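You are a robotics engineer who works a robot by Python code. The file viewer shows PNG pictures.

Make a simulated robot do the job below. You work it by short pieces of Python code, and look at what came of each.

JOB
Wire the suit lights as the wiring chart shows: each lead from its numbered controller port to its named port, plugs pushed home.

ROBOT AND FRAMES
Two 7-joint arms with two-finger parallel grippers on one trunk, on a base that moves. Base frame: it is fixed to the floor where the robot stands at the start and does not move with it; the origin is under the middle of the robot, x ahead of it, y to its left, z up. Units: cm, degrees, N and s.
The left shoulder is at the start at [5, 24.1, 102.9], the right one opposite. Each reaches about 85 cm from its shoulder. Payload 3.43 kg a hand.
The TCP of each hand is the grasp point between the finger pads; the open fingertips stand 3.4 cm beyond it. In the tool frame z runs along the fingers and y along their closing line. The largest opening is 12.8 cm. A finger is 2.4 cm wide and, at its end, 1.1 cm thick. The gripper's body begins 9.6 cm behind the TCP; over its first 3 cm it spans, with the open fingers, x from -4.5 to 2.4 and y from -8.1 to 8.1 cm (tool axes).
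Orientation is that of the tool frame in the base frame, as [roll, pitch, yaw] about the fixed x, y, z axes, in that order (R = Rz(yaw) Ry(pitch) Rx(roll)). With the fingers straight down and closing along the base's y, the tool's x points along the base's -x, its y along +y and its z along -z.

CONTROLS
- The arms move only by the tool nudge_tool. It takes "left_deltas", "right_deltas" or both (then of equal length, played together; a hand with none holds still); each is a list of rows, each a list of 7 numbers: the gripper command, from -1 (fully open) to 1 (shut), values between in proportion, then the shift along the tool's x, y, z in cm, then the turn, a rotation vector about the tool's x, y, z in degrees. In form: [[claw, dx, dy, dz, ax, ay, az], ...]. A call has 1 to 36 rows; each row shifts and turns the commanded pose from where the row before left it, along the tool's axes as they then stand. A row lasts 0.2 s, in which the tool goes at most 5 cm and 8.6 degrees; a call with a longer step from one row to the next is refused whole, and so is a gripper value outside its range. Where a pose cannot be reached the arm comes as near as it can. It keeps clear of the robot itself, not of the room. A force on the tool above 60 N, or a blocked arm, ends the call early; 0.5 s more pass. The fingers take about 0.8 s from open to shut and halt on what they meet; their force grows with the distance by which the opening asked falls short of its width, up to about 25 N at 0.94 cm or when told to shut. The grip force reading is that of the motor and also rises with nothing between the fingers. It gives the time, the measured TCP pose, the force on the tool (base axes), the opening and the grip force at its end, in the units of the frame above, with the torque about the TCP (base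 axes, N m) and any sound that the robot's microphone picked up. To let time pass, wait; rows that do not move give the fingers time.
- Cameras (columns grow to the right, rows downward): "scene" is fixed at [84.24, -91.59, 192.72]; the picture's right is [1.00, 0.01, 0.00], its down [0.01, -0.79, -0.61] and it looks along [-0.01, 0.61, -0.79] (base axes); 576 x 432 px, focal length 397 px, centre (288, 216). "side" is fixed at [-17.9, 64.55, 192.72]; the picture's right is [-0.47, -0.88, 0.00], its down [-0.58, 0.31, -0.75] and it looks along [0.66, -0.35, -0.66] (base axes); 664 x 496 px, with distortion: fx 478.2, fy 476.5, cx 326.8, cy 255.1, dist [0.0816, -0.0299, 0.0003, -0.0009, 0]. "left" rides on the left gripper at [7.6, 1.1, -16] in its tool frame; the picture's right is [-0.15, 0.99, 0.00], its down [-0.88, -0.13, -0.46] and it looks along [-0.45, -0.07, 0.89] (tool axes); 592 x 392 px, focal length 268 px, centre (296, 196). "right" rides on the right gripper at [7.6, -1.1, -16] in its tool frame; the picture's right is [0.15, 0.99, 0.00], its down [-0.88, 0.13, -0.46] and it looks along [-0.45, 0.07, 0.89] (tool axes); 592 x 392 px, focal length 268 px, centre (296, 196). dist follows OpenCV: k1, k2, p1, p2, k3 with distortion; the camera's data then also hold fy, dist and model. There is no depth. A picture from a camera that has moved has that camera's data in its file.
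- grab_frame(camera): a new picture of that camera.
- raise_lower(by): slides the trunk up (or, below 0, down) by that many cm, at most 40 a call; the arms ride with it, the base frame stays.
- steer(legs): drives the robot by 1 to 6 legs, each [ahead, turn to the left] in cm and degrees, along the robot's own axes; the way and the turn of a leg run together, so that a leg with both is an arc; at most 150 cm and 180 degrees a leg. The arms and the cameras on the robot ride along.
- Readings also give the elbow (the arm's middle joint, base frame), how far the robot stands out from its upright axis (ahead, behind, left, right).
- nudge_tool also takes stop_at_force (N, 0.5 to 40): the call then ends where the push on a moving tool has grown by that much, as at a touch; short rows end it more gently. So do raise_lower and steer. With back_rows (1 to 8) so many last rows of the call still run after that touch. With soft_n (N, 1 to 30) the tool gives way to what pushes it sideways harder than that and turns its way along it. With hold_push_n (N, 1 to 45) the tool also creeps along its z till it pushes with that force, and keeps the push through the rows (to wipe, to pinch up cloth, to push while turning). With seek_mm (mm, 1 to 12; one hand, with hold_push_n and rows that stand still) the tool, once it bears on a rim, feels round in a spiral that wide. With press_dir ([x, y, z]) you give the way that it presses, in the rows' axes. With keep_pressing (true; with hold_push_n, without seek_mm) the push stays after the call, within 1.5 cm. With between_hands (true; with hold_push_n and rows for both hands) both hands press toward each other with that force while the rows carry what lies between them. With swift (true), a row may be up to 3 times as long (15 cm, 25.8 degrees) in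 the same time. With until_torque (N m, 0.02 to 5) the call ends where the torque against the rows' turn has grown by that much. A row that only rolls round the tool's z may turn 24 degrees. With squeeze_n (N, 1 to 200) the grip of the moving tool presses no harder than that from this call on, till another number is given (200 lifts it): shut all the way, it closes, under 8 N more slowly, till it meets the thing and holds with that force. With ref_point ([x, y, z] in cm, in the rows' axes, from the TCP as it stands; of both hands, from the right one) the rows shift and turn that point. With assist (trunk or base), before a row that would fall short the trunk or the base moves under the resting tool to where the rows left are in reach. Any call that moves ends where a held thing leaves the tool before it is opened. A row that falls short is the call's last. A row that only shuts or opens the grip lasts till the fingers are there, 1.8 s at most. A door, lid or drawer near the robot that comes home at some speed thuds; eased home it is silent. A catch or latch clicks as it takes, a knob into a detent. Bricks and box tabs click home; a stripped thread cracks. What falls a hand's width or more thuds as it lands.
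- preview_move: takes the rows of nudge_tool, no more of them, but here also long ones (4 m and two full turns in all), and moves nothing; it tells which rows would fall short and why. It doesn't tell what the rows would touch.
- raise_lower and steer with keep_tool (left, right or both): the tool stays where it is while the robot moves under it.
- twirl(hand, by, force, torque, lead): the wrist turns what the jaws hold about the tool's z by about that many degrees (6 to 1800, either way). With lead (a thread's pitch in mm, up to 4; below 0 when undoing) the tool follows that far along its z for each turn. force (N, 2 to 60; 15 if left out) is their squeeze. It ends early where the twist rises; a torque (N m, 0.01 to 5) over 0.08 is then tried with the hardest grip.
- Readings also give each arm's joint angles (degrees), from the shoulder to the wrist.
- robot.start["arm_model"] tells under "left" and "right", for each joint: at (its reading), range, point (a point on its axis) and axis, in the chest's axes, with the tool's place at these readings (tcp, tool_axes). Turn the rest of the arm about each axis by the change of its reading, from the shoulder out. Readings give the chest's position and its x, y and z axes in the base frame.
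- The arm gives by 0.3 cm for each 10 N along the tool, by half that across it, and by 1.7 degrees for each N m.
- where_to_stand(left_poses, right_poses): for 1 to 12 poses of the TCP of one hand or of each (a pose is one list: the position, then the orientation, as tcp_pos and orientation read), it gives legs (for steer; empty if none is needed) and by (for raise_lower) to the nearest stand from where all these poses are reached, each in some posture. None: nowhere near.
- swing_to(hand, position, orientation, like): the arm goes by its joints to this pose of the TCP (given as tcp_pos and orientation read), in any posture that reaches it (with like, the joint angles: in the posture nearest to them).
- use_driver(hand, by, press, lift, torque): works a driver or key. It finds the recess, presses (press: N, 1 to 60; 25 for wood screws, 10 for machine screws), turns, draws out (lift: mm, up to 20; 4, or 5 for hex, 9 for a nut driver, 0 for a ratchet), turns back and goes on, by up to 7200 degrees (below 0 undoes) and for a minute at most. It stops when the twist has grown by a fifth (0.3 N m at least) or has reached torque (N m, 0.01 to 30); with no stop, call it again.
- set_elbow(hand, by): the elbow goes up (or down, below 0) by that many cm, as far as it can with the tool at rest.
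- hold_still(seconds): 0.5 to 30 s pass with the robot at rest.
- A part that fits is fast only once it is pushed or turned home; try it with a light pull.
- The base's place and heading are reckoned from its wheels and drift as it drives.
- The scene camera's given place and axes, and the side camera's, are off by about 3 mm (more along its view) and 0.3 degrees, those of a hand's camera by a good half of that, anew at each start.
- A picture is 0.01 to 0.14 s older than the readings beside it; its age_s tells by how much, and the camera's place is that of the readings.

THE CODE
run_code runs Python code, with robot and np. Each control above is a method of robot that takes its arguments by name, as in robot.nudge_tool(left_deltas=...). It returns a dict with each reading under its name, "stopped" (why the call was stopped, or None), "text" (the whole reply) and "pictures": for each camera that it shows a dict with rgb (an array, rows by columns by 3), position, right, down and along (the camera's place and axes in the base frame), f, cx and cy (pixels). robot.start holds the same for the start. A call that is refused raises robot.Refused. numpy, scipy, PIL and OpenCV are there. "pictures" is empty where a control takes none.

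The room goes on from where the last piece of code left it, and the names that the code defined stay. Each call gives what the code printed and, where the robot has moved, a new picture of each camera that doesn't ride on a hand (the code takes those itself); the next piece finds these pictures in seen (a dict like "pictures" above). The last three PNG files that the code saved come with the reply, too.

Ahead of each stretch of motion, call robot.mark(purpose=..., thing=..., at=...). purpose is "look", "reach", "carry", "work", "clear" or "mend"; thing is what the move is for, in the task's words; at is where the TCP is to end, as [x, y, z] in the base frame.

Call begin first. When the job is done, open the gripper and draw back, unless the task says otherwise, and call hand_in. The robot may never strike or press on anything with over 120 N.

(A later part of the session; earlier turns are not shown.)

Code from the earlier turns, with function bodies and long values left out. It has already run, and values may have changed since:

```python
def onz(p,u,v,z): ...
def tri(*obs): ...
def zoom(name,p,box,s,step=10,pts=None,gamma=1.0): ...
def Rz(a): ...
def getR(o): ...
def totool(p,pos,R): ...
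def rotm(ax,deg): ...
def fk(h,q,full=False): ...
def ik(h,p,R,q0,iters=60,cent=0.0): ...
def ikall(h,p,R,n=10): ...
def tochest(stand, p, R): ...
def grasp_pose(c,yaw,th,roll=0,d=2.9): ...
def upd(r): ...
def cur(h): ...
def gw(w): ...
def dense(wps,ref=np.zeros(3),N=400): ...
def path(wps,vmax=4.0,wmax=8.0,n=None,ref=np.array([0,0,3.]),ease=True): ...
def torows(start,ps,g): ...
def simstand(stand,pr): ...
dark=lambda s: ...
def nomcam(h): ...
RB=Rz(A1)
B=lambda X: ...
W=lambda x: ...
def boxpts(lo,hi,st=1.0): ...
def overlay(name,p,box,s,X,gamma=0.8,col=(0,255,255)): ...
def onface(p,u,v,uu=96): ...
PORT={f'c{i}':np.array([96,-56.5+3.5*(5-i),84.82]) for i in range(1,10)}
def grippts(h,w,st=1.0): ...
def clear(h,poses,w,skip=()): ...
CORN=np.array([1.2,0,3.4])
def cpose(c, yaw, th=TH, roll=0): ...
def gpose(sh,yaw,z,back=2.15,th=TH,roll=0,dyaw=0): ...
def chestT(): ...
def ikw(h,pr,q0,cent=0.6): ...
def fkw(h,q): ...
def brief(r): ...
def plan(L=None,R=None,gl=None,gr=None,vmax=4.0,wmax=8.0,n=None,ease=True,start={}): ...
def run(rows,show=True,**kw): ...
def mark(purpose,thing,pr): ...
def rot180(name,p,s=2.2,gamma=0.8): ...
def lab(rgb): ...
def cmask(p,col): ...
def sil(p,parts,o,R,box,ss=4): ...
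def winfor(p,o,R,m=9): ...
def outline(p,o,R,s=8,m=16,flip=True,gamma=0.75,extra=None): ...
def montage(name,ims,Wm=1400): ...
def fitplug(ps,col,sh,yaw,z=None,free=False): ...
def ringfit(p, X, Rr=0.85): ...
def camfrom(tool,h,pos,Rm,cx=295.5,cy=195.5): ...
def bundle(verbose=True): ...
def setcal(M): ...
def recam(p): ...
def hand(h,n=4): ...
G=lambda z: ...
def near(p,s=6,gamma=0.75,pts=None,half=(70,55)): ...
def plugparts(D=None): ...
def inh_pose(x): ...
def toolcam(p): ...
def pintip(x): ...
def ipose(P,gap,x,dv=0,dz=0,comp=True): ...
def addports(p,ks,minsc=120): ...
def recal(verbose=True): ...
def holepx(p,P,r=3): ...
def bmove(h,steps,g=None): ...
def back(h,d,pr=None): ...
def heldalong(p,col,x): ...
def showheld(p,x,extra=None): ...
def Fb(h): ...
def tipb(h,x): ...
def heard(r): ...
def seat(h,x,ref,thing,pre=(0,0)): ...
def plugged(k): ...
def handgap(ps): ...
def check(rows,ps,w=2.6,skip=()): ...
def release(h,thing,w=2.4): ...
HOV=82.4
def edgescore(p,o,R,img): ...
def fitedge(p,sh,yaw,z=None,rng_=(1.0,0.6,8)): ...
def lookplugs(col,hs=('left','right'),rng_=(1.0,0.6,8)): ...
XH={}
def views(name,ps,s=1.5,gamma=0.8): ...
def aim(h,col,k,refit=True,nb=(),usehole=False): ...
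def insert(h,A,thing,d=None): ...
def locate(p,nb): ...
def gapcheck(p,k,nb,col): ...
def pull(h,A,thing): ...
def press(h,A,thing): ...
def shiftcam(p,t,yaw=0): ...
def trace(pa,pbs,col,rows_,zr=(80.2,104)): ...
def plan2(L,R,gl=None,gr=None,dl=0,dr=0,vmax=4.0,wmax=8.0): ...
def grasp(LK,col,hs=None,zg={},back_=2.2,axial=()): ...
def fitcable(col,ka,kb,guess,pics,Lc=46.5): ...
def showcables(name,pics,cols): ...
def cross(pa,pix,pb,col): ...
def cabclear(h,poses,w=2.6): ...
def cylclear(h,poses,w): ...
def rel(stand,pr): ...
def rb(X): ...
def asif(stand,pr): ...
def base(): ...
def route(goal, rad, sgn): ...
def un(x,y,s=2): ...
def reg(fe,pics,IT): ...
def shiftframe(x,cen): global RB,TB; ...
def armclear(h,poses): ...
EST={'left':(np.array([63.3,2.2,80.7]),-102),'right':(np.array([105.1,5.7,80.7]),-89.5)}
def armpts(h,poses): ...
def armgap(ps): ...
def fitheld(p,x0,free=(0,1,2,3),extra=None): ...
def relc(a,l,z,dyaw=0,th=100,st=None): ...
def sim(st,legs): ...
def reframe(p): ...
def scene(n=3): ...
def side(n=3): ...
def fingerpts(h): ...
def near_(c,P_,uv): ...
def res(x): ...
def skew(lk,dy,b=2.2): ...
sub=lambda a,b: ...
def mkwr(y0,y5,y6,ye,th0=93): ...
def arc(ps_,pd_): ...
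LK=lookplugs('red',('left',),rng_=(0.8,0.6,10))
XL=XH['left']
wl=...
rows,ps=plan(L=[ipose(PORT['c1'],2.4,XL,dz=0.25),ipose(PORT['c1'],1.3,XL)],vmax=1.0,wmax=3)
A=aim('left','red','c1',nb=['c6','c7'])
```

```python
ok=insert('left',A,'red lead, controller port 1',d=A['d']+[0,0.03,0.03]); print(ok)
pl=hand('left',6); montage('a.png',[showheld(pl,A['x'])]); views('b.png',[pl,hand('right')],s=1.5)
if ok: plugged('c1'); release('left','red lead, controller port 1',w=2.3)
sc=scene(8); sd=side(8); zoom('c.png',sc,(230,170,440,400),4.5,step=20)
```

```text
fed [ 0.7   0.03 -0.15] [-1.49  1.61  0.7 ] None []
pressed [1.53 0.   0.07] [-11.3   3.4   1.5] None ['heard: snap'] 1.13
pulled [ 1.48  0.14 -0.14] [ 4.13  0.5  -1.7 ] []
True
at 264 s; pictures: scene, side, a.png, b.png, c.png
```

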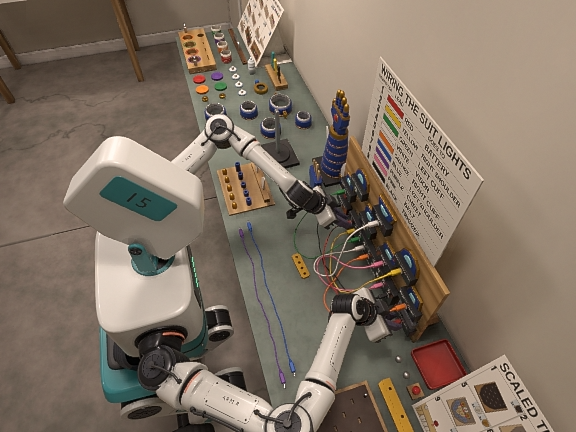

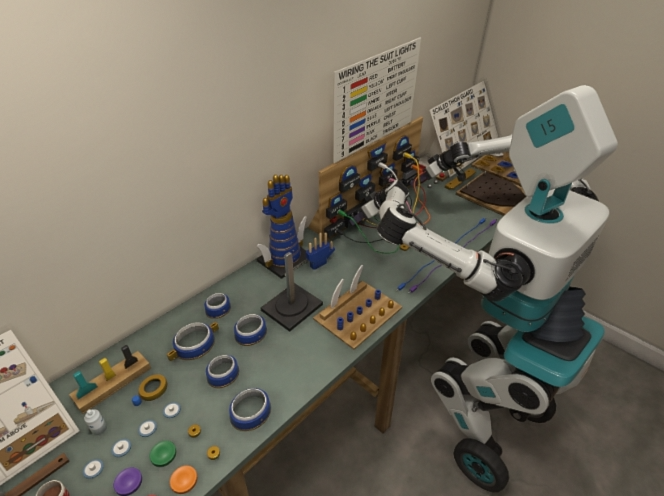

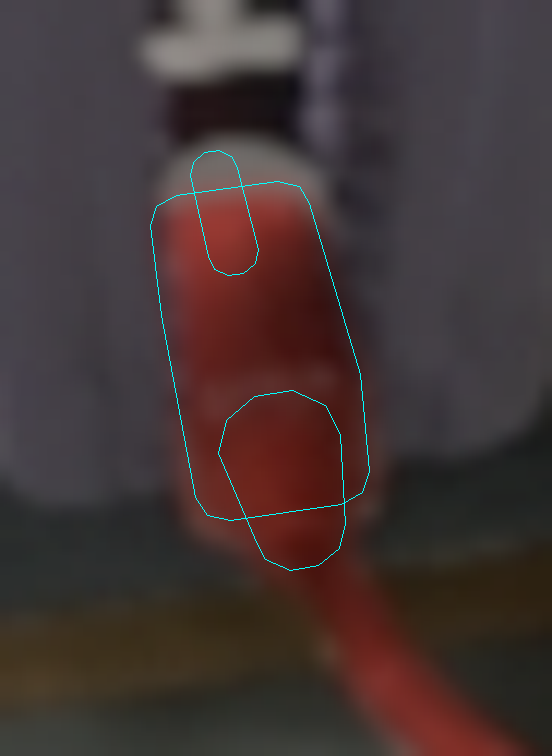

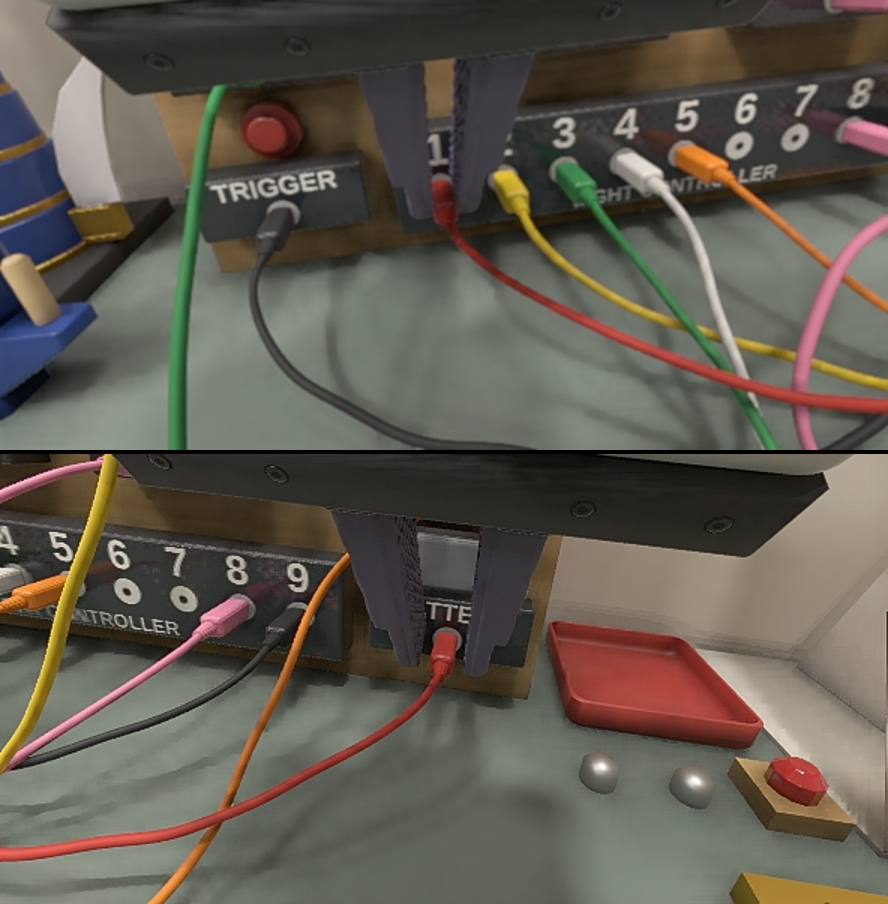

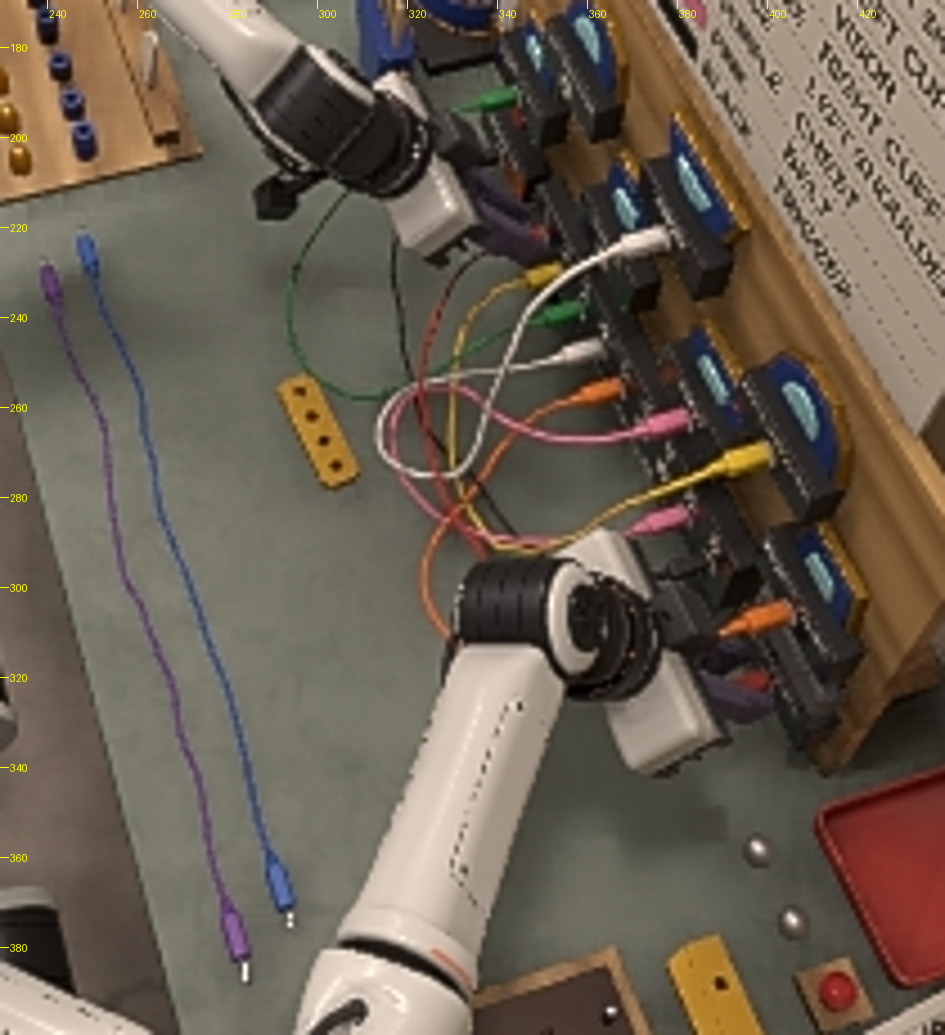

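```python
def scfit(sc,h,a,b):
    s=B(onz(sc,*a,80.66)); rr=B(onz(sc,*b,80.66)); y=np.degrees(np.arctan2(s[1]-rr[1],s[0]-rr[0]))
    s2,y2,k=fitedge(dict(sc,h=h),s,y,rng_=(0.6,0.4,8)); print(h,s,round(y,1),'->',s2,round(y2,1),round(k,1)); return s2,y2
E={'blue':{'left':scfit(sc,'left',(247.8,221.7),(249.6,228.6)),'right':scfit(sc,'right',(292.8,371),(290.2,362.3))},
   'purple':{'left':scfit(sc,'left',(239.8,228.5),(241.4,235.5)),'right':scfit(sc,'right',(282.8,382),(280.3,372.8))}}
montage('a.png',[outline(sc,W(s),RB@Rz(y),s=16,m=8,flip=False) for c in E for s,y in E[c].values()])
```

```text
left [ 63.72 -29.06  80.66] 87.9 -> [ 63.69 -29.57  80.66] 90.4 11.3
right [ 63.33 -82.23  80.66] -90.6 -> [ 63.42 -82.43  80.68] -87.4 11.2
left [ 60.37 -31.1   80.66] 87.3 -> [ 60.29 -31.54  80.66] 90.2 10.9
right [ 59.9  -84.16  80.66] -91.0 -> [ 59.97 -84.39  80.68] -89.6 11.4
at 264 s; pictures: a.png
```

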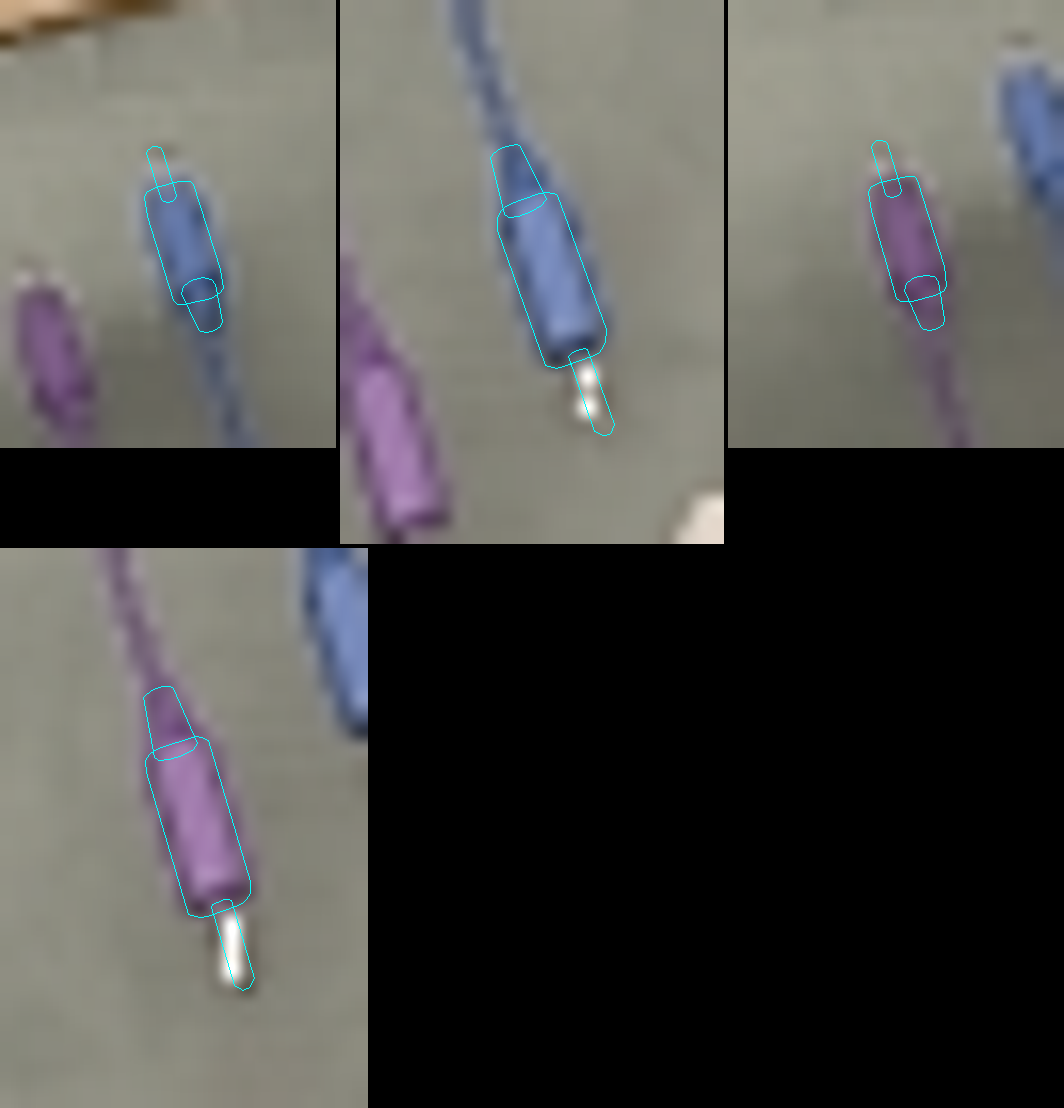

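```python
EST['left']=(np.array([63.7,-29.3,80.66]),90.0); EST['right']=(np.array([63.35,-82.3,80.68]),-90.0)
hL=gpose(*EST['left'],HOV,back=2.15); hR=gpose(*EST['right'],HOV,back=2.15)
wl=[back('left',4),cpose((86,-42,94),3),cpose((76,-36.5,94),38),cpose((66,-32,87.5),80),hL]
wr=[back('right',4),cpose((86,-81,92.5),-3),cpose((75,-83,92),-40),cpose((65.5,-81,87),-80),hR]
rows,ps=plan2(wl,wr,gl=gw(2.3),gr=gw(2.2),vmax=3.6,wmax=8)
ok=check(rows,ps,2.3,skip=('plug_c1','plug_batt')); print(armgap(ps))
for h in ps: print(armclear(h,ps[h]))
```

```text
left 17 rows; clear ((0.72, 'plug_c2', 0), 82.4)
right 17 rows; clear ((1.6, 'battop', 0), 82.4)
hand gap (np.float64(5.7), 13)
every row is in reach
[24.4, 24.3, 24.7, 25.6, 24.0, 21.3, 19.0, 16.7, 14.1, 11.4, 9.2, 7.5, 6.3, 5.5, 5.0, 4.8, 4.8]
((13.1, 'blades', 0), 'elbow', array([ 59.44, -22.06, 118.66]), array([ 124,   21, -123,  121,  -72,   99,   -5]))
((12.9, 'plug_Rsh', 0), 'elbow', array([ 59.36, -89.56, 118.68]), array([ 125,   21, -123,  122,  -72,   99,   -4]))
at 264 s; pictures: scene, side
```

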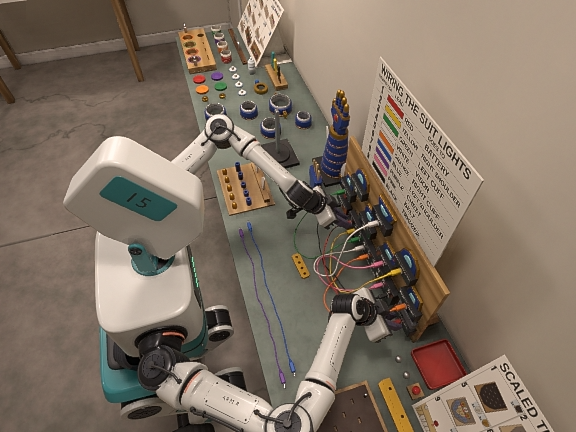

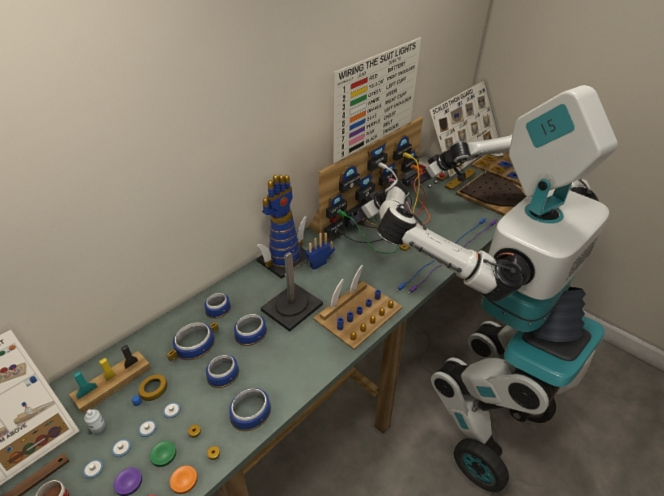

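```python
mark('reach','blue lead, plugs',hR); r=run(rows)
LK=lookplugs('blue',rng_=(0.8,0.6,8)); views('b.png',[LK['left'][2],LK['right'][2]],s=1.5)
sc=scene(6); sd=side(6); zoom('c.png',sc,(270,170,440,350),6,step=20)
```

```text
t=267.7 stopped=None
 l: corner [ 63.7  -31.32  82.19] yaw 90.1 pitch 0.0 F [ 0.67 -0.21  0.2 ] w 2.32 gf 0.0 q [ 128   19 -127  121  -71   95   -6]
 r: corner [ 63.49 -80.    82.28] yaw -89.8 pitch 0.0 F [-0.71 -0.62  0.5 ] w 2.18 gf 0.0 q [ 124   22 -123  122  -73   99   -4] 
 chest [ 29.48 -55.71 102.81] ["left joints allow a turn about the tool's z of: [170.0, -190.0]", "right joints allow a turn about the tool's z of: [190.0, -170.0]", 'stops so far: 1']
left prior (array([ 63.7 , -29.3 ,  80.66]), 90.0) fit [ 63.63 -29.42  80.66] 89.8 score 9.2 edge 0.04
right prior (array([ 63.35, -82.3 ,  80.68]), -90.0) fit [ 63.38 -82.27  80.68] -91.0 score 5.9 edge 0.0
at 268 s; pictures: scene, side, a.png, b.png, c.png
```

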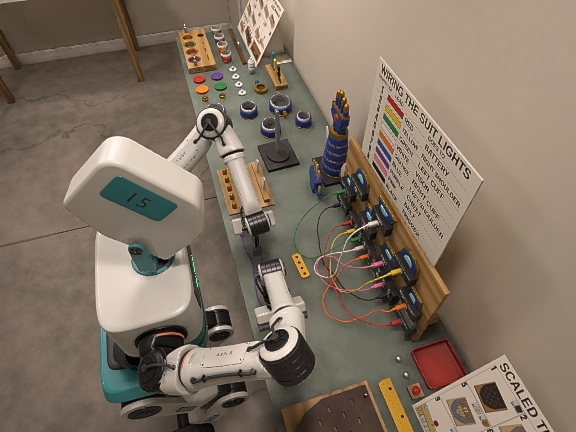

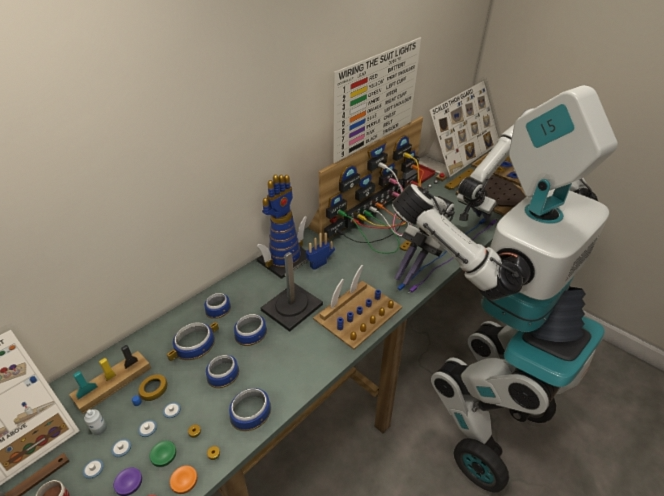

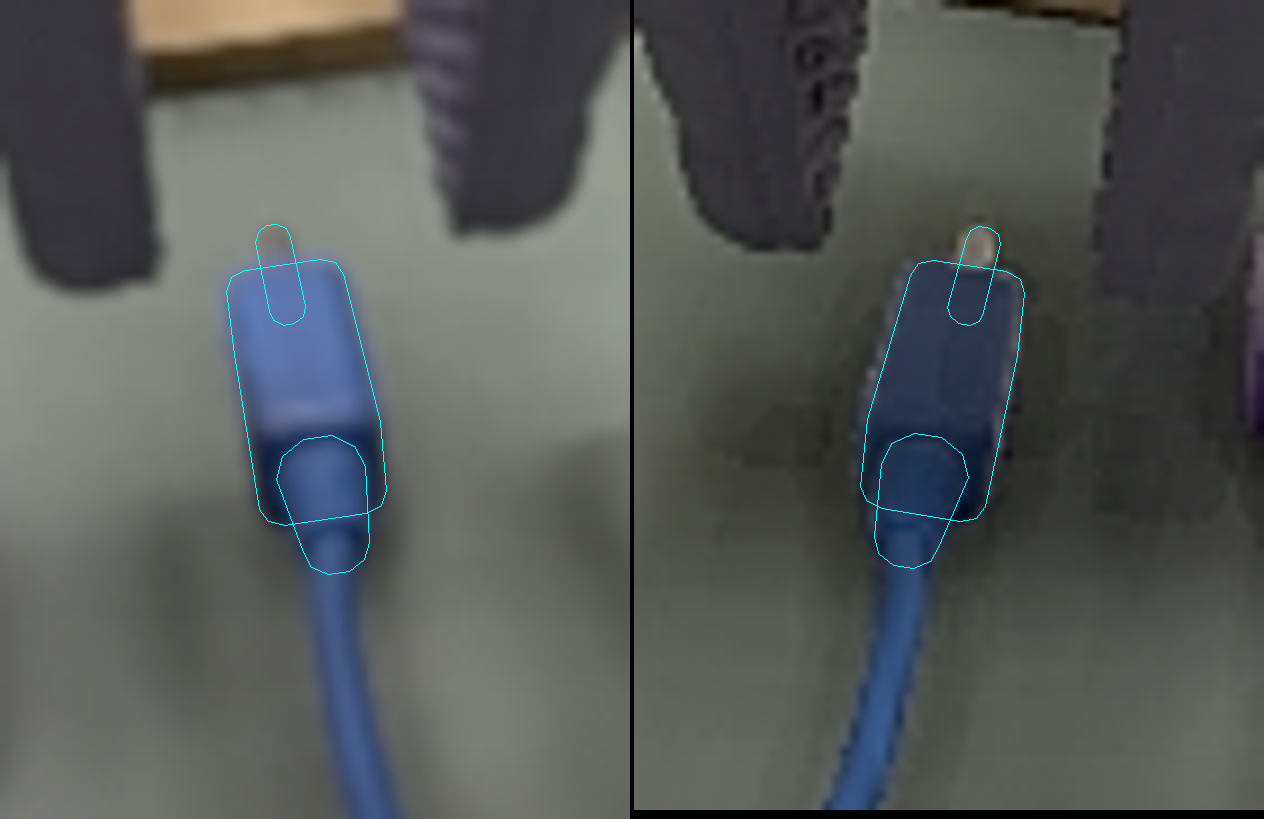

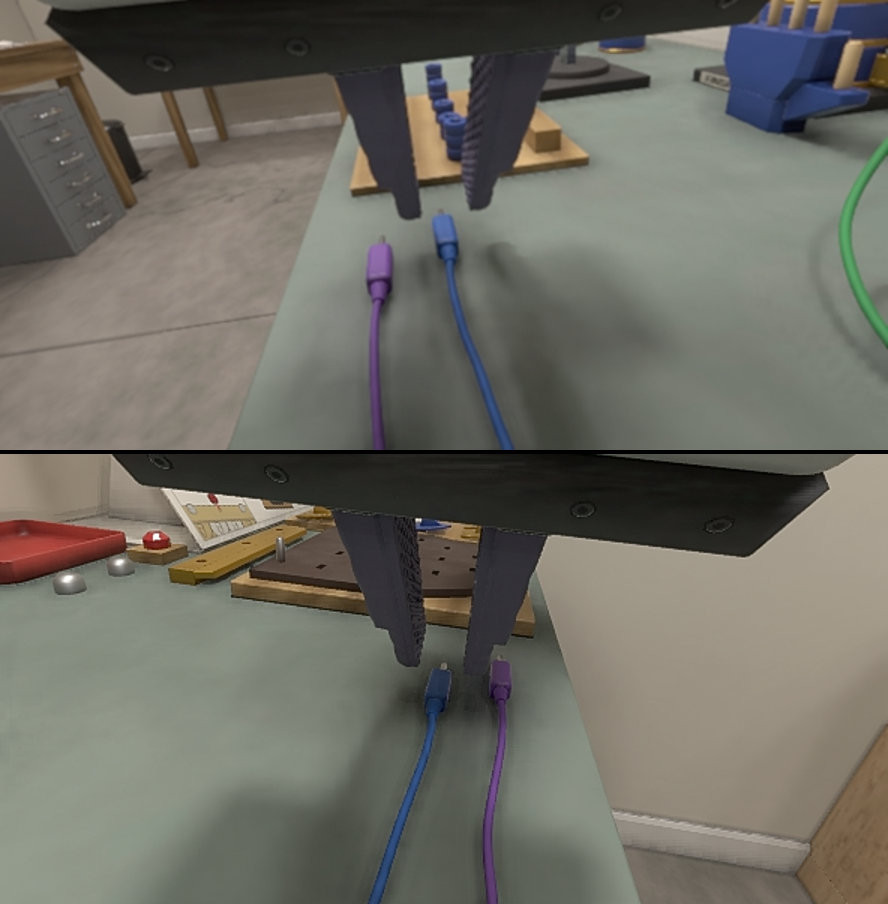

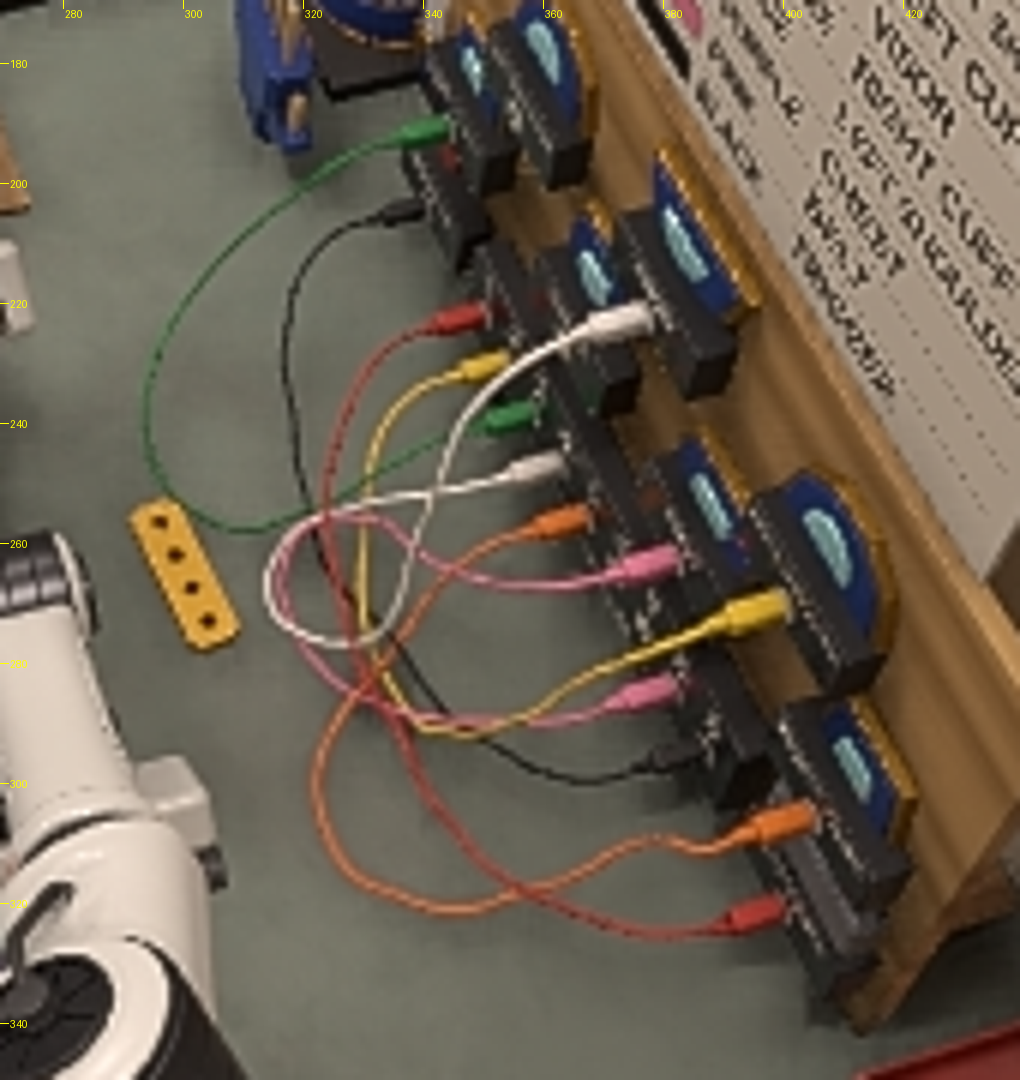

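```python
print(grasp(LK,'blue',back_=2.15))
sc=scene(8); sd=side(8); zoom('b.png',sd,(330,140,450,260),9,step=10)
```

```text
t=270.0 stopped=None
 l: corner [ 63.65 -31.54  80.26] yaw 89.4 pitch 0.0 F [-0.29  0.09 -0.7 ] w 1.11 gf 24.9 q [ 126   17 -128  122  -73   93   -4]
 r: corner [ 63.39 -80.06  80.05] yaw -90.8 pitch 0.0 F [ 0.01 -0.63  0.  ] w 1.1 gf 25.2 q [ 121   21 -124  122  -75   98   -2] 
 chest [ 29.48 -55.71 102.83] ["left joints allow a turn about the tool's z of: [170.0, -180.0]", "right joints allow a turn about the tool's z of: [180.0, -170.0]", 'stops so far: 1']
left [ 2.1  -0.02  0.47  0.    0.    0.  ] misfit -0.08
right [ 2.15 -0.02  0.6   0.    0.    0.  ] misfit 0.0
True
at 270 s; pictures: scene, side, a.png, b.png
```

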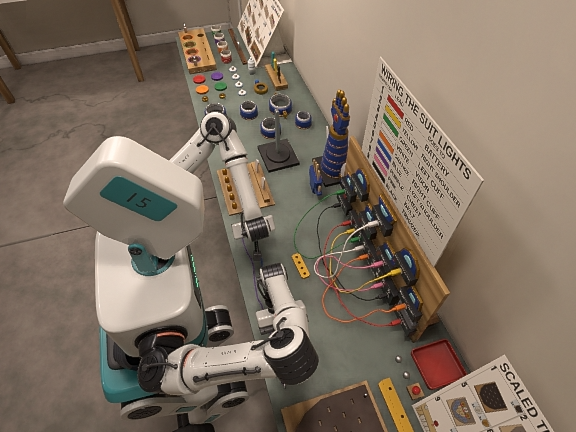

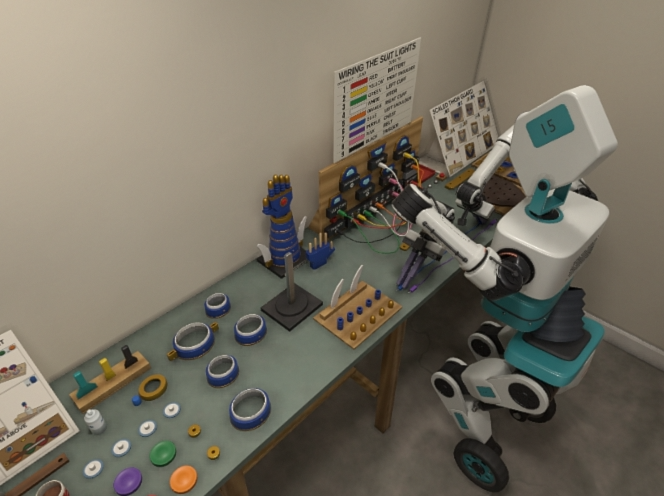

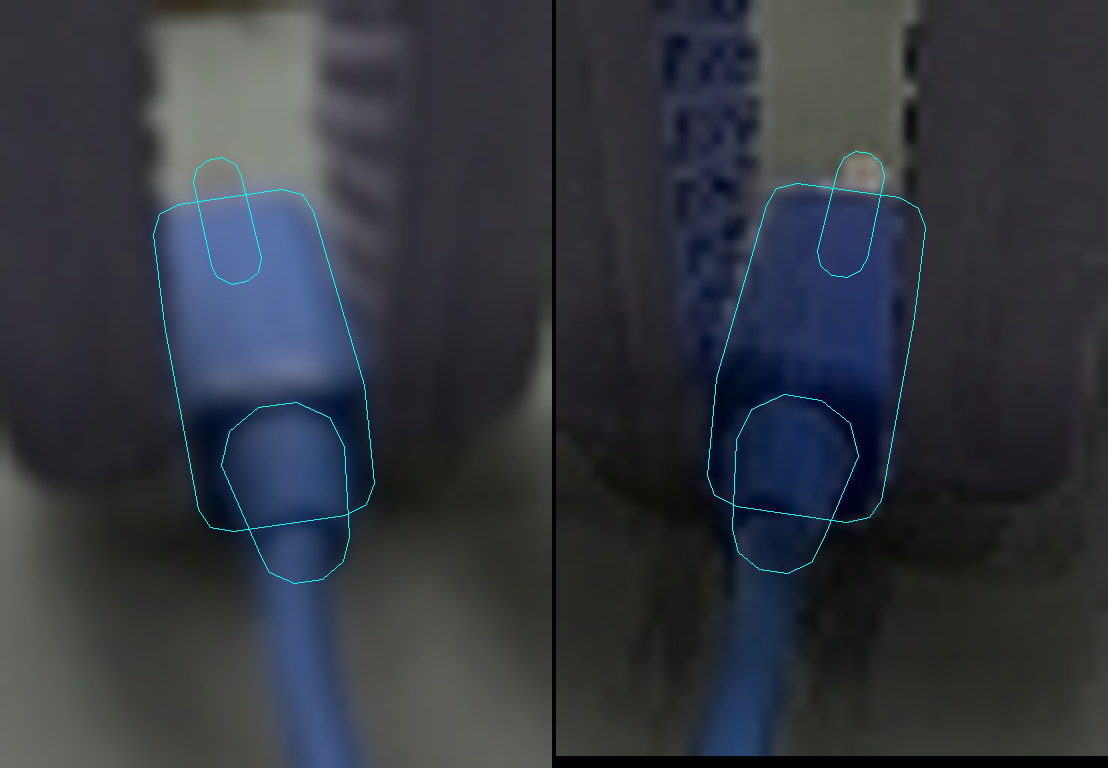

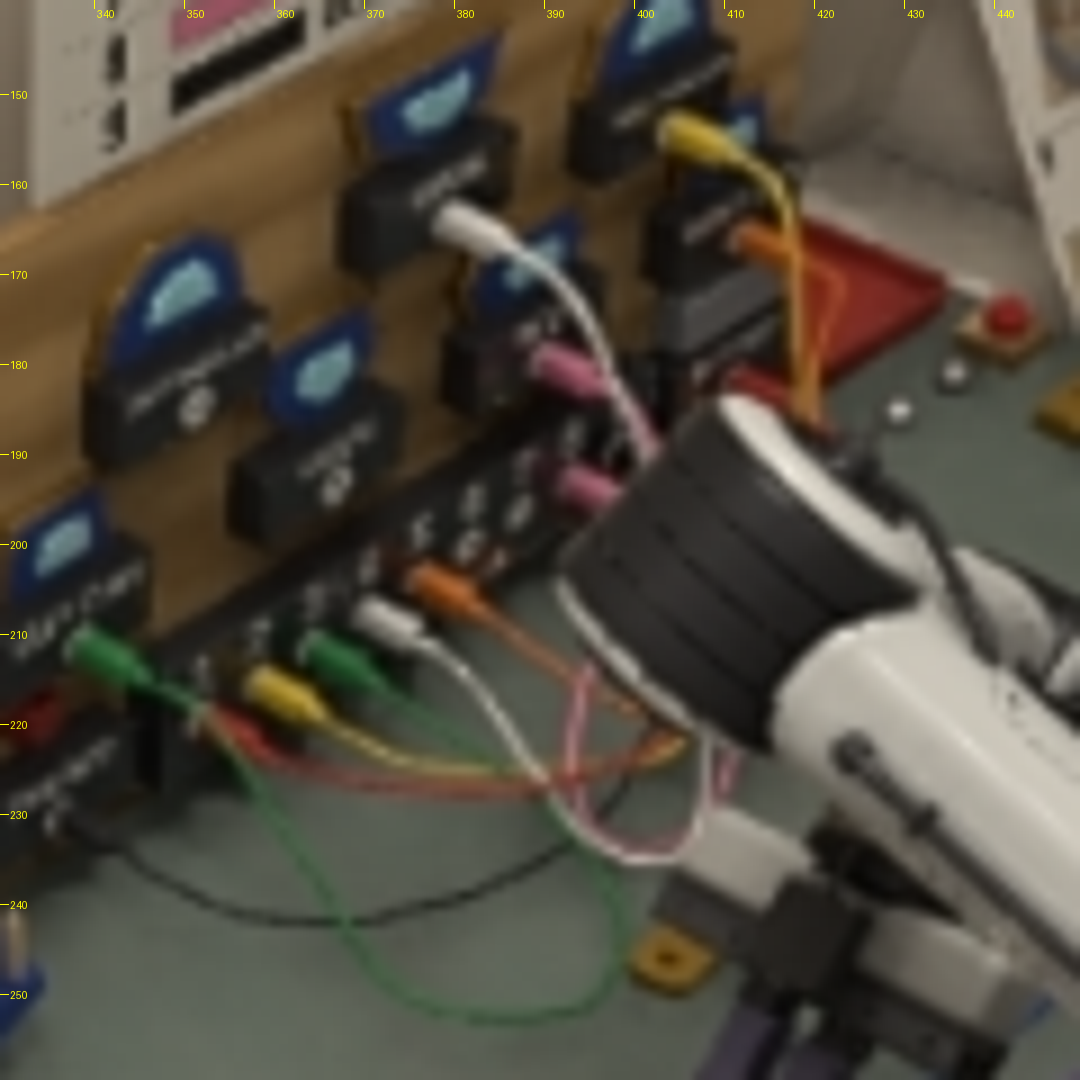

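```python
XL=XH['left']; XR=XH['right']
wl=[cpose((63.8,-32,85),88),cpose((66,-33.3,93),62),cpose((72.5,-36,100.5),28),cpose((81,-39,103),0)]
wr=[cpose((63.5,-79.6,85),-88),cpose((66,-77.5,93),-62),cpose((71,-70,98.5),-28),cpose((78,-63,98.5),0)]
rows,ps=plan(L=wl,R=wr,vmax=3.4,wmax=7.5)
cd=lambda ps:[round(float(np.linalg.norm((a[0]+a[1]@CORN)-(b[0]+b[1]@CORN))),1) for a,b in zip(ps['left'],ps['right'])]
print(cd(ps)); print(armgap(ps))
if check(rows,ps,1.1) and max(cd(ps))<48.6:
    mark('carry','blue lead, to controller port 6 and LEFT SHOULDER',wr[-1]); r=run(rows)
    pl=hand('left',6); pr=hand('right',6); montage('a.png',[showheld(pl,XL),showheld(pr,XR)]); views('b.png',[pl,pr],s=1.8)
    sc=scene(6); sd=side(6); zoom('c.png',sc,(260,170,440,350),6,step=20)
```

```text
[48.3, 47.8, 47.0, 46.1, 45.1, 43.9, 42.2, 40.0, 37.5, 35.1, 32.7, 30.3, 27.7, 25.7, 24.6]
[4.4, 4.0, 3.4, 3.4, 3.4, 3.8, 4.3, 5.0, 5.8, 7.2, 8.6, 10.2, 11.8, 12.1, 12.1]
left 15 rows; clear ((6.76, 'tray', 0), 81.59)
right 15 rows; clear ((8.19, 'leather', 0), 81.39)
hand gap (np.float64(2.8), 4)
every row is in reach
t=273.5 stopped=None
 l: corner [ 81.17 -38.87 103.02] yaw 0.3 pitch 0.1 F [-0.02 -0.41 -0.8 ] w 1.11 gf 25.1 q [ 136   42 -103  111  -89   80 -112]
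 r: corner [ 78.13 -63.01  98.54] yaw -0.1 pitch -0.3 F [-0.35 -0.1  -0.2 ] w 1.1 gf 24.8 q [ 134   27 -102  114  -91   79  -93] 
 chest [ 29.56 -55.66 102.64] ["left joints allow a turn about the tool's z of: [60.0, -280.0]", "right joints allow a turn about the tool's z of: [260.0, -70.0]", 'stops so far: 1']
at 274 s; pictures: scene, side, a.png, b.png, c.png
```

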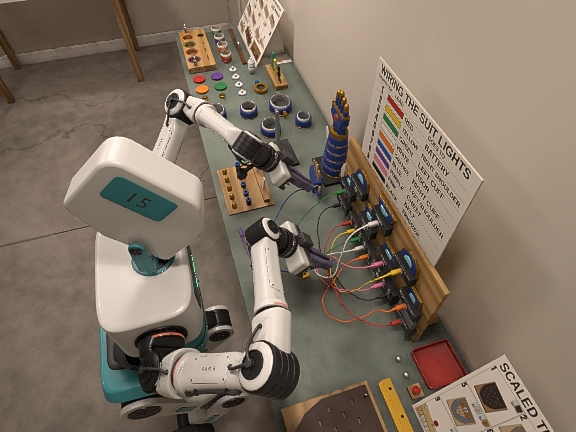

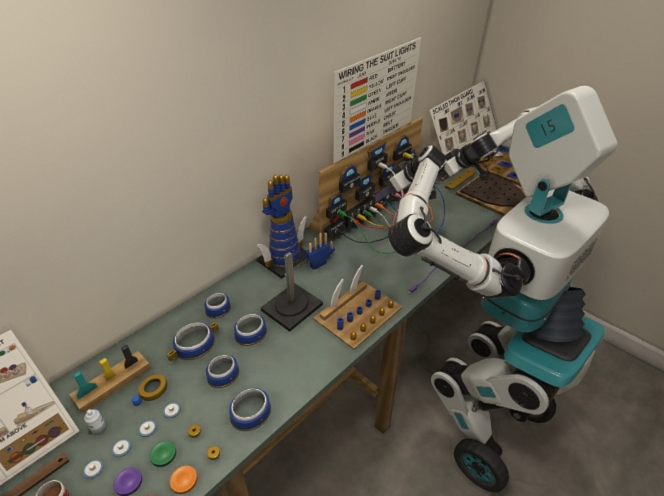

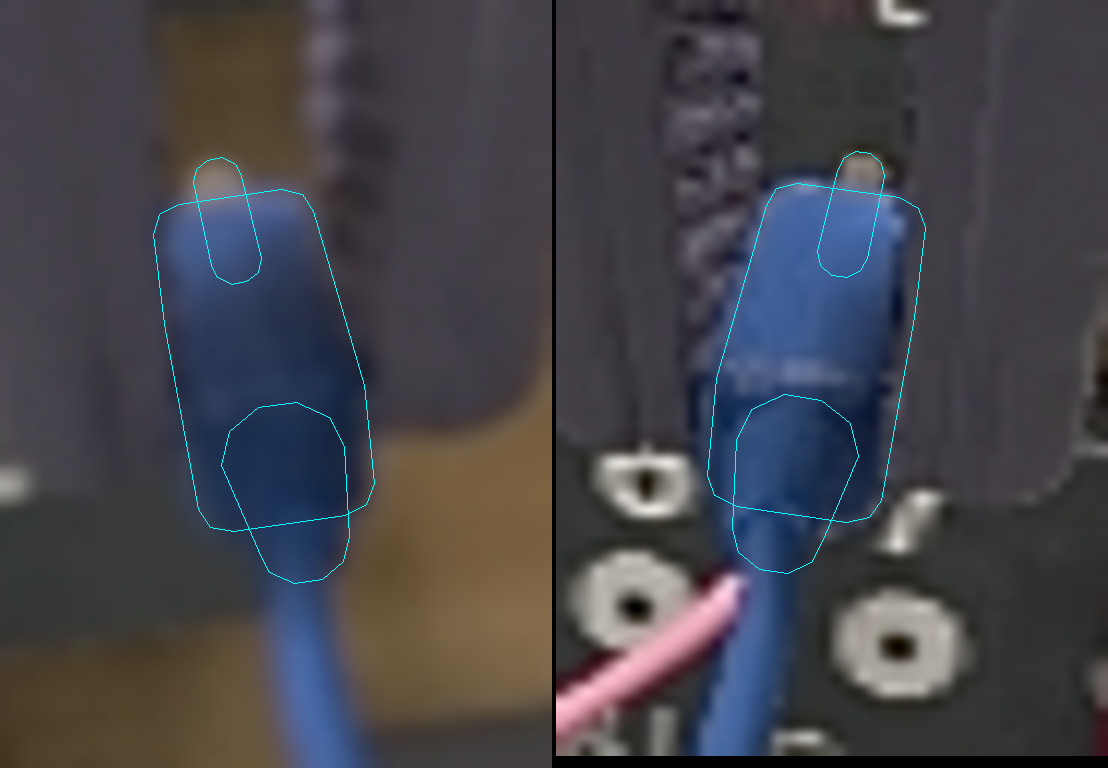

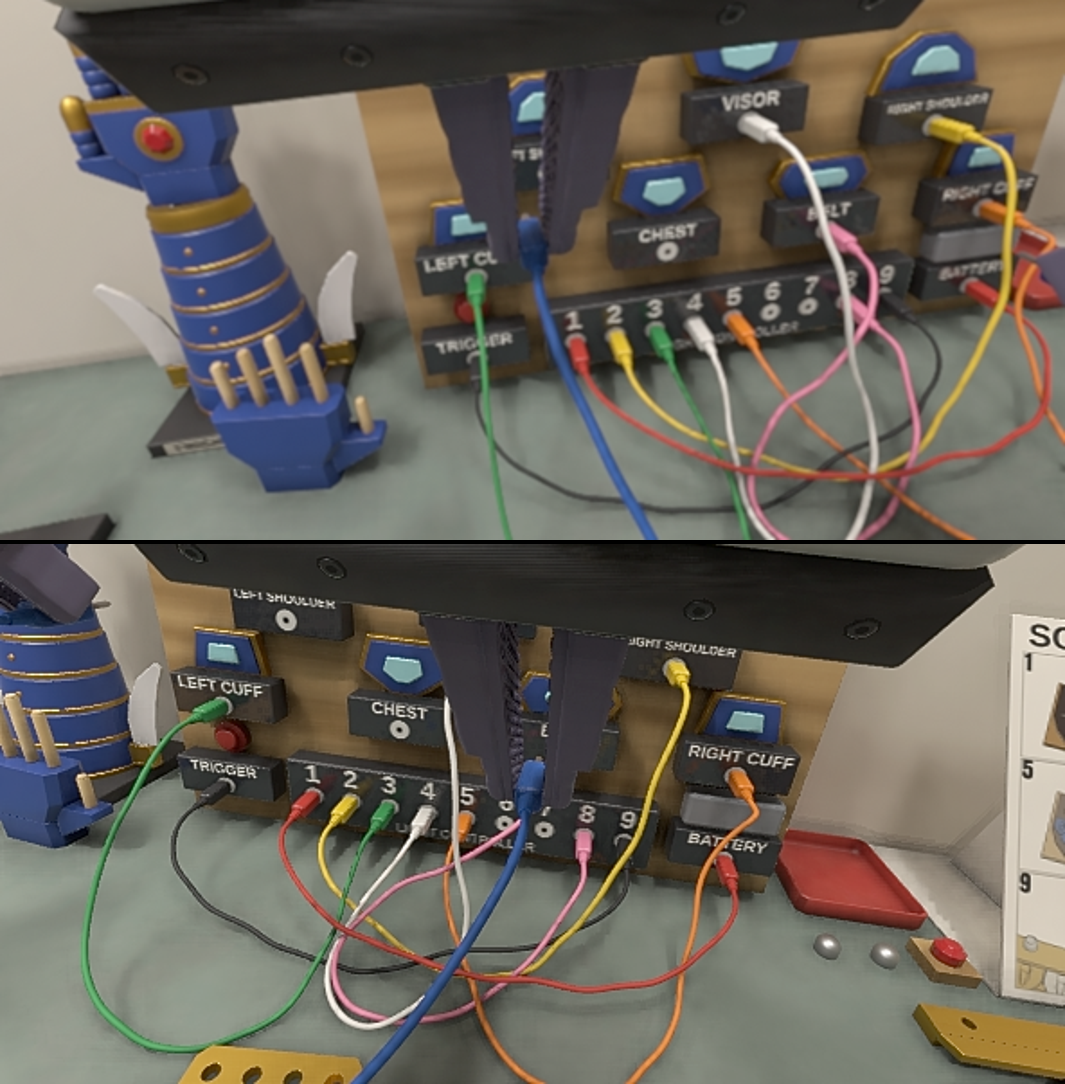

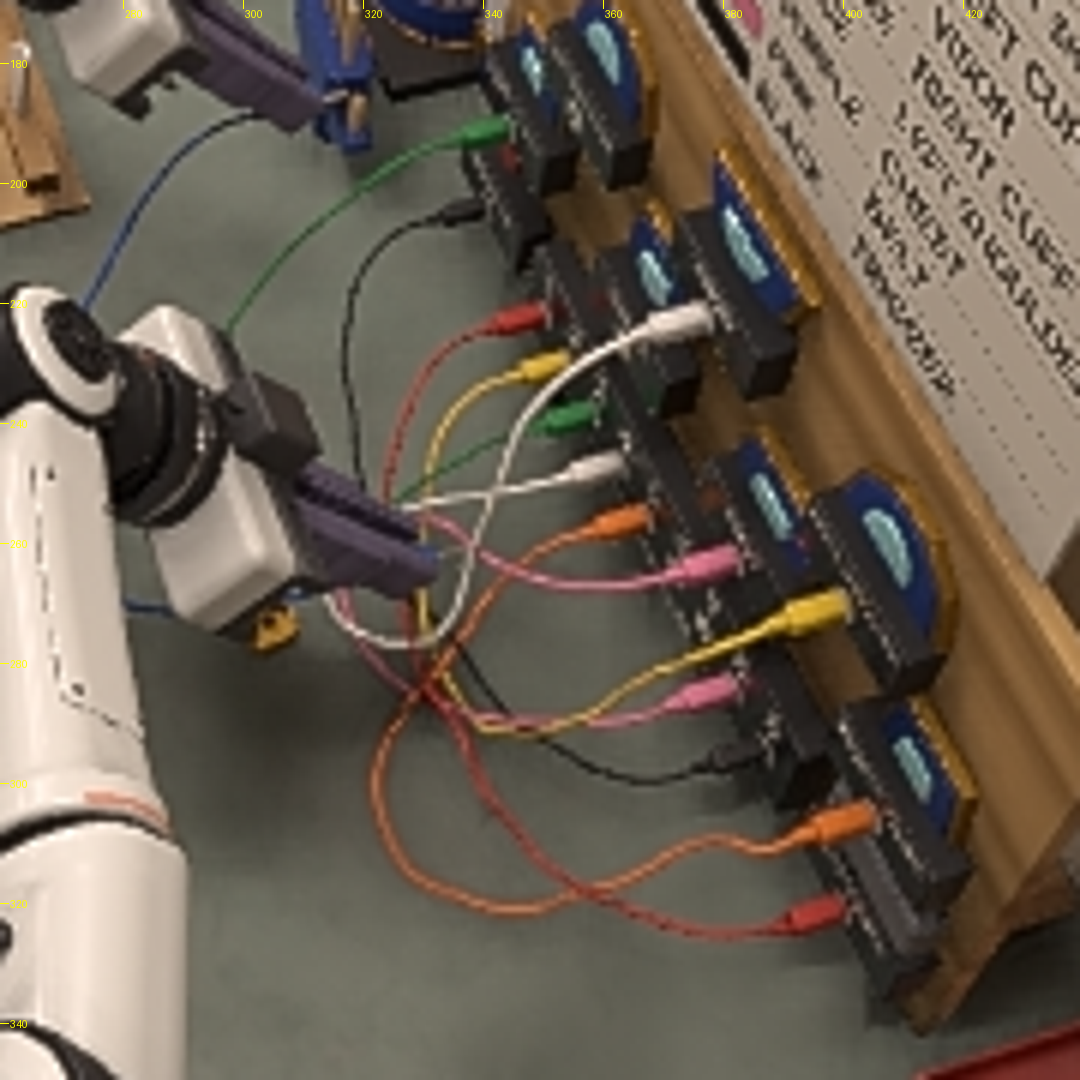

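```python
def vpx(pts,s=1.8,y0=0): return [(591-(x/s-0.5),299-((y-y0)/s-0.5)) for x,y in pts]
def spx(pts): return [(260+x/6-0.5,170+y/6-0.5) for x,y in pts]
def arc2(c1,a_,c2,b_):
    t=np.linspace(0,len(b_)-1,200); D=np.stack([np.interp(t,np.arange(len(b_)),np.array(b_)[:,i]) for i in range(2)],1); out=[]
    for a in a_:
        e=[sum(tri((c1,*a),(c2,*b))[1]) for b in D]; j=int(np.argmin(e)); out.append(B(tri((c1,*a),(c2,*D[j]))[0])); print('  ',out[-1],round(e[j],2))
    return np.array(out)
CAB={}
print('white'); CAB['white']=arc2(pl,vpx([(778,138),(800,160),(820,205),(840,270),(852,340),(868,410),(875,470)]),sc,spx([(640,328),(620,335),(560,375),(515,440),(490,500),(465,580),(440,630),(400,645),(350,630)]))
print('pink'); CAB['pink']=arc2(pl,vpx([(862,252),(875,285),(862,335),(830,375),(790,402),(762,435)]),sc,spx([(680,574),(665,578),(590,586),(520,572),(470,545),(420,517),(380,515)]))
print('yellow'); CAB['yellow']=arc2(pl,vpx([(985,138),(1010,175),(1010,250),(990,330),(950,410),(915,455)]),sc,spx([(785,622),(765,630),(700,655),(640,685),(580,715),(520,732),(480,725),(450,690)]))
print('red'); CAB['red']=arc2(pr,vpx([(330,920),(380,945),(440,968),(520,981),(600,990),(680,970)],y0=544),pl,vpx([(600,395),(660,440),(740,468),(800,476),(870,476),(950,460),(1020,435),(1047,390)]))
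```

```text
white
   [ 92.63 -56.54 102.83] 0.0
   [ 90.39 -56.73 102.02] 0.0
   [ 88.3  -56.95  99.79] 0.02
   [ 86.57 -57.54  96.16] 0.04
   [ 85.44 -58.29  91.59] 0.0
   [ 84.17 -59.25  86.84] 0.02
   [ 82.58 -59.09  83.46] 0.0
pink
   [ 92.55 -64.26  92.87] 0.0
   [ 89.79 -63.25  91.93] 0.0
   [ 87.31 -60.69  90.01] 0.02
   [ 86.08 -57.83  88.22] 0.0
   [ 87.2  -56.16  84.98] 0.0
   [ 85.98 -53.51  83.77] 0.02
yellow
   [ 92.54 -71.9  100.95] 0.02
   [ 89.86 -71.4   99.22] 0.04
   [ 87.55 -70.21  94.99] 0.04
   [ 85.94 -68.55  90.1 ] 0.0
   [ 84.79 -66.02  84.74] 0.0
   [ 84.3  -63.81  81.53] 0.0
red
   [ 82.29 -51.32  85.59] 0.0
   [ 83.02 -54.22  83.41] 0.12
   [ 86.64 -57.29  77.76] 0.08
   [112.54 -62.81  46.  ] 0.02
   [ 84.21 -68.96  81.17] 0.0
   [ 85.62 -74.24  82.63] 0.02
at 274 s; pictures: none, as the robot has not moved
```

```python
wl=[cpose((85,-40,103),0),cpose((89,-41.3,101.2),0),ipose(PORT['Lsh'],1.3,XL)]
wr=[cpose((79.5,-63,92),0),cpose((82.5,-63,87.2),0),cpose((86.3,-62.4,85.5),0),cpose((89,-60.6,84.8),0),ipose(PORT['c6'],1.3,XR)]
rows,ps=plan(L=wl,R=wr,vmax=1.8,wmax=5)
print(cd(ps)); print(armgap(ps)); print(cabclear('right',ps['right'],1.1))
if check(rows,ps,1.1):
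    r=run(rows)
    A=aim('right','blue','c6',nb=['c7']); A2=aim('left','blue','Lsh',nb=['chest']); montage('a.png',[A['im'],A2['im']]); views('b.png',[A['p'],A2['p']],s=1.8)
    sc=scene(6); zoom('c.png',sc,(260,170,440,350),6,step=20)
```

```text
[24.8, 25.0, 25.3, 25.8, 26.2, 26.7, 27.1, 27.3, 27.2, 26.8, 26.3, 25.4, 24.7, 24.4, 24.3]
[12.2, 12.3, 12.5, 12.8, 13.1, 13.4, 13.6, 13.5, 13.1, 12.4, 11.6, 10.5, 9.5, 8.9, 8.7]
{'white': [8.3, 7.7, 6.9, 6.1, 5.3, 4.3, 3.3, 2.5, 2.0, 1.7, 0.8, 0.1, 0.2, 0.2, 0.2], 'pink': [11.9, 10.8, 9.4, 8.0, 6.7, 5.5, 4.3, 3.3, 2.5, 1.7, 0.8, 0.2, 0.2, 0.1, 0.2], 'yellow': [10.3, 9.7, 8.7, 7.7, 6.7, 5.6, 4.4, 3.3, 2.4, 2.1, 2.8, 3.5, 4.5, 4.6, 4.3], 'red': [16.4, 15.4, 14.0, 12.7, 11.4, 10.2, 9.1, 8.0, 7.1, 6.9, 7.0, 6.6, 6.9, 7.5, 7.8]}
left 15 rows; clear ((2.9, 'Lsh', 14), 100.28)
right 15 rows; clear ((1.28, 'plug_c5', 14), 84.46)
hand gap (np.float64(9.3), 14)
every row is in reach
t=277.0 stopped=None
 l: corner [ 91.41 -41.67 100.07] yaw -0.2 pitch -0.1 F [-0.35  0.21 -0.1 ] w 1.11 gf 24.8 q [ 126   31 -105   91  -94   73 -119]
 r: corner [ 91.66 -60.24  84.41] yaw -0.2 pitch -0.2 F [ 0.29 -0.41 -0.1 ] w 1.1 gf 25.0 q [ 112   16 -113   92 -110   64  -95] 
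 chest [ 29.56 -55.66 102.69] ["left joints allow a turn about the tool's z of: [50.0, -290.0]", "right joints allow a turn about the tool's z of: [300.0, -80.0]", 'stops so far: 1']
right c6 held [ 2.15 -0.02  0.6 ] -> [ 2.22 -0.02  0.6 ] hole-port [ 0.   -0.03  0.  ] score 83
    c7 [ 0.   -0.06  0.05] 143
  d [1.07 0.18 0.03]
left Lsh held [ 2.1  -0.02  0.47] -> [ 2.24 -0.02  0.47] hole-port [ 0.   -0.05 -0.11] score 77
    chest [ 0.   -0.06 -0.14] 172
  d [1.36 0.04 0.14]
at 277 s; pictures: scene, side, a.png, b.png, c.png
```

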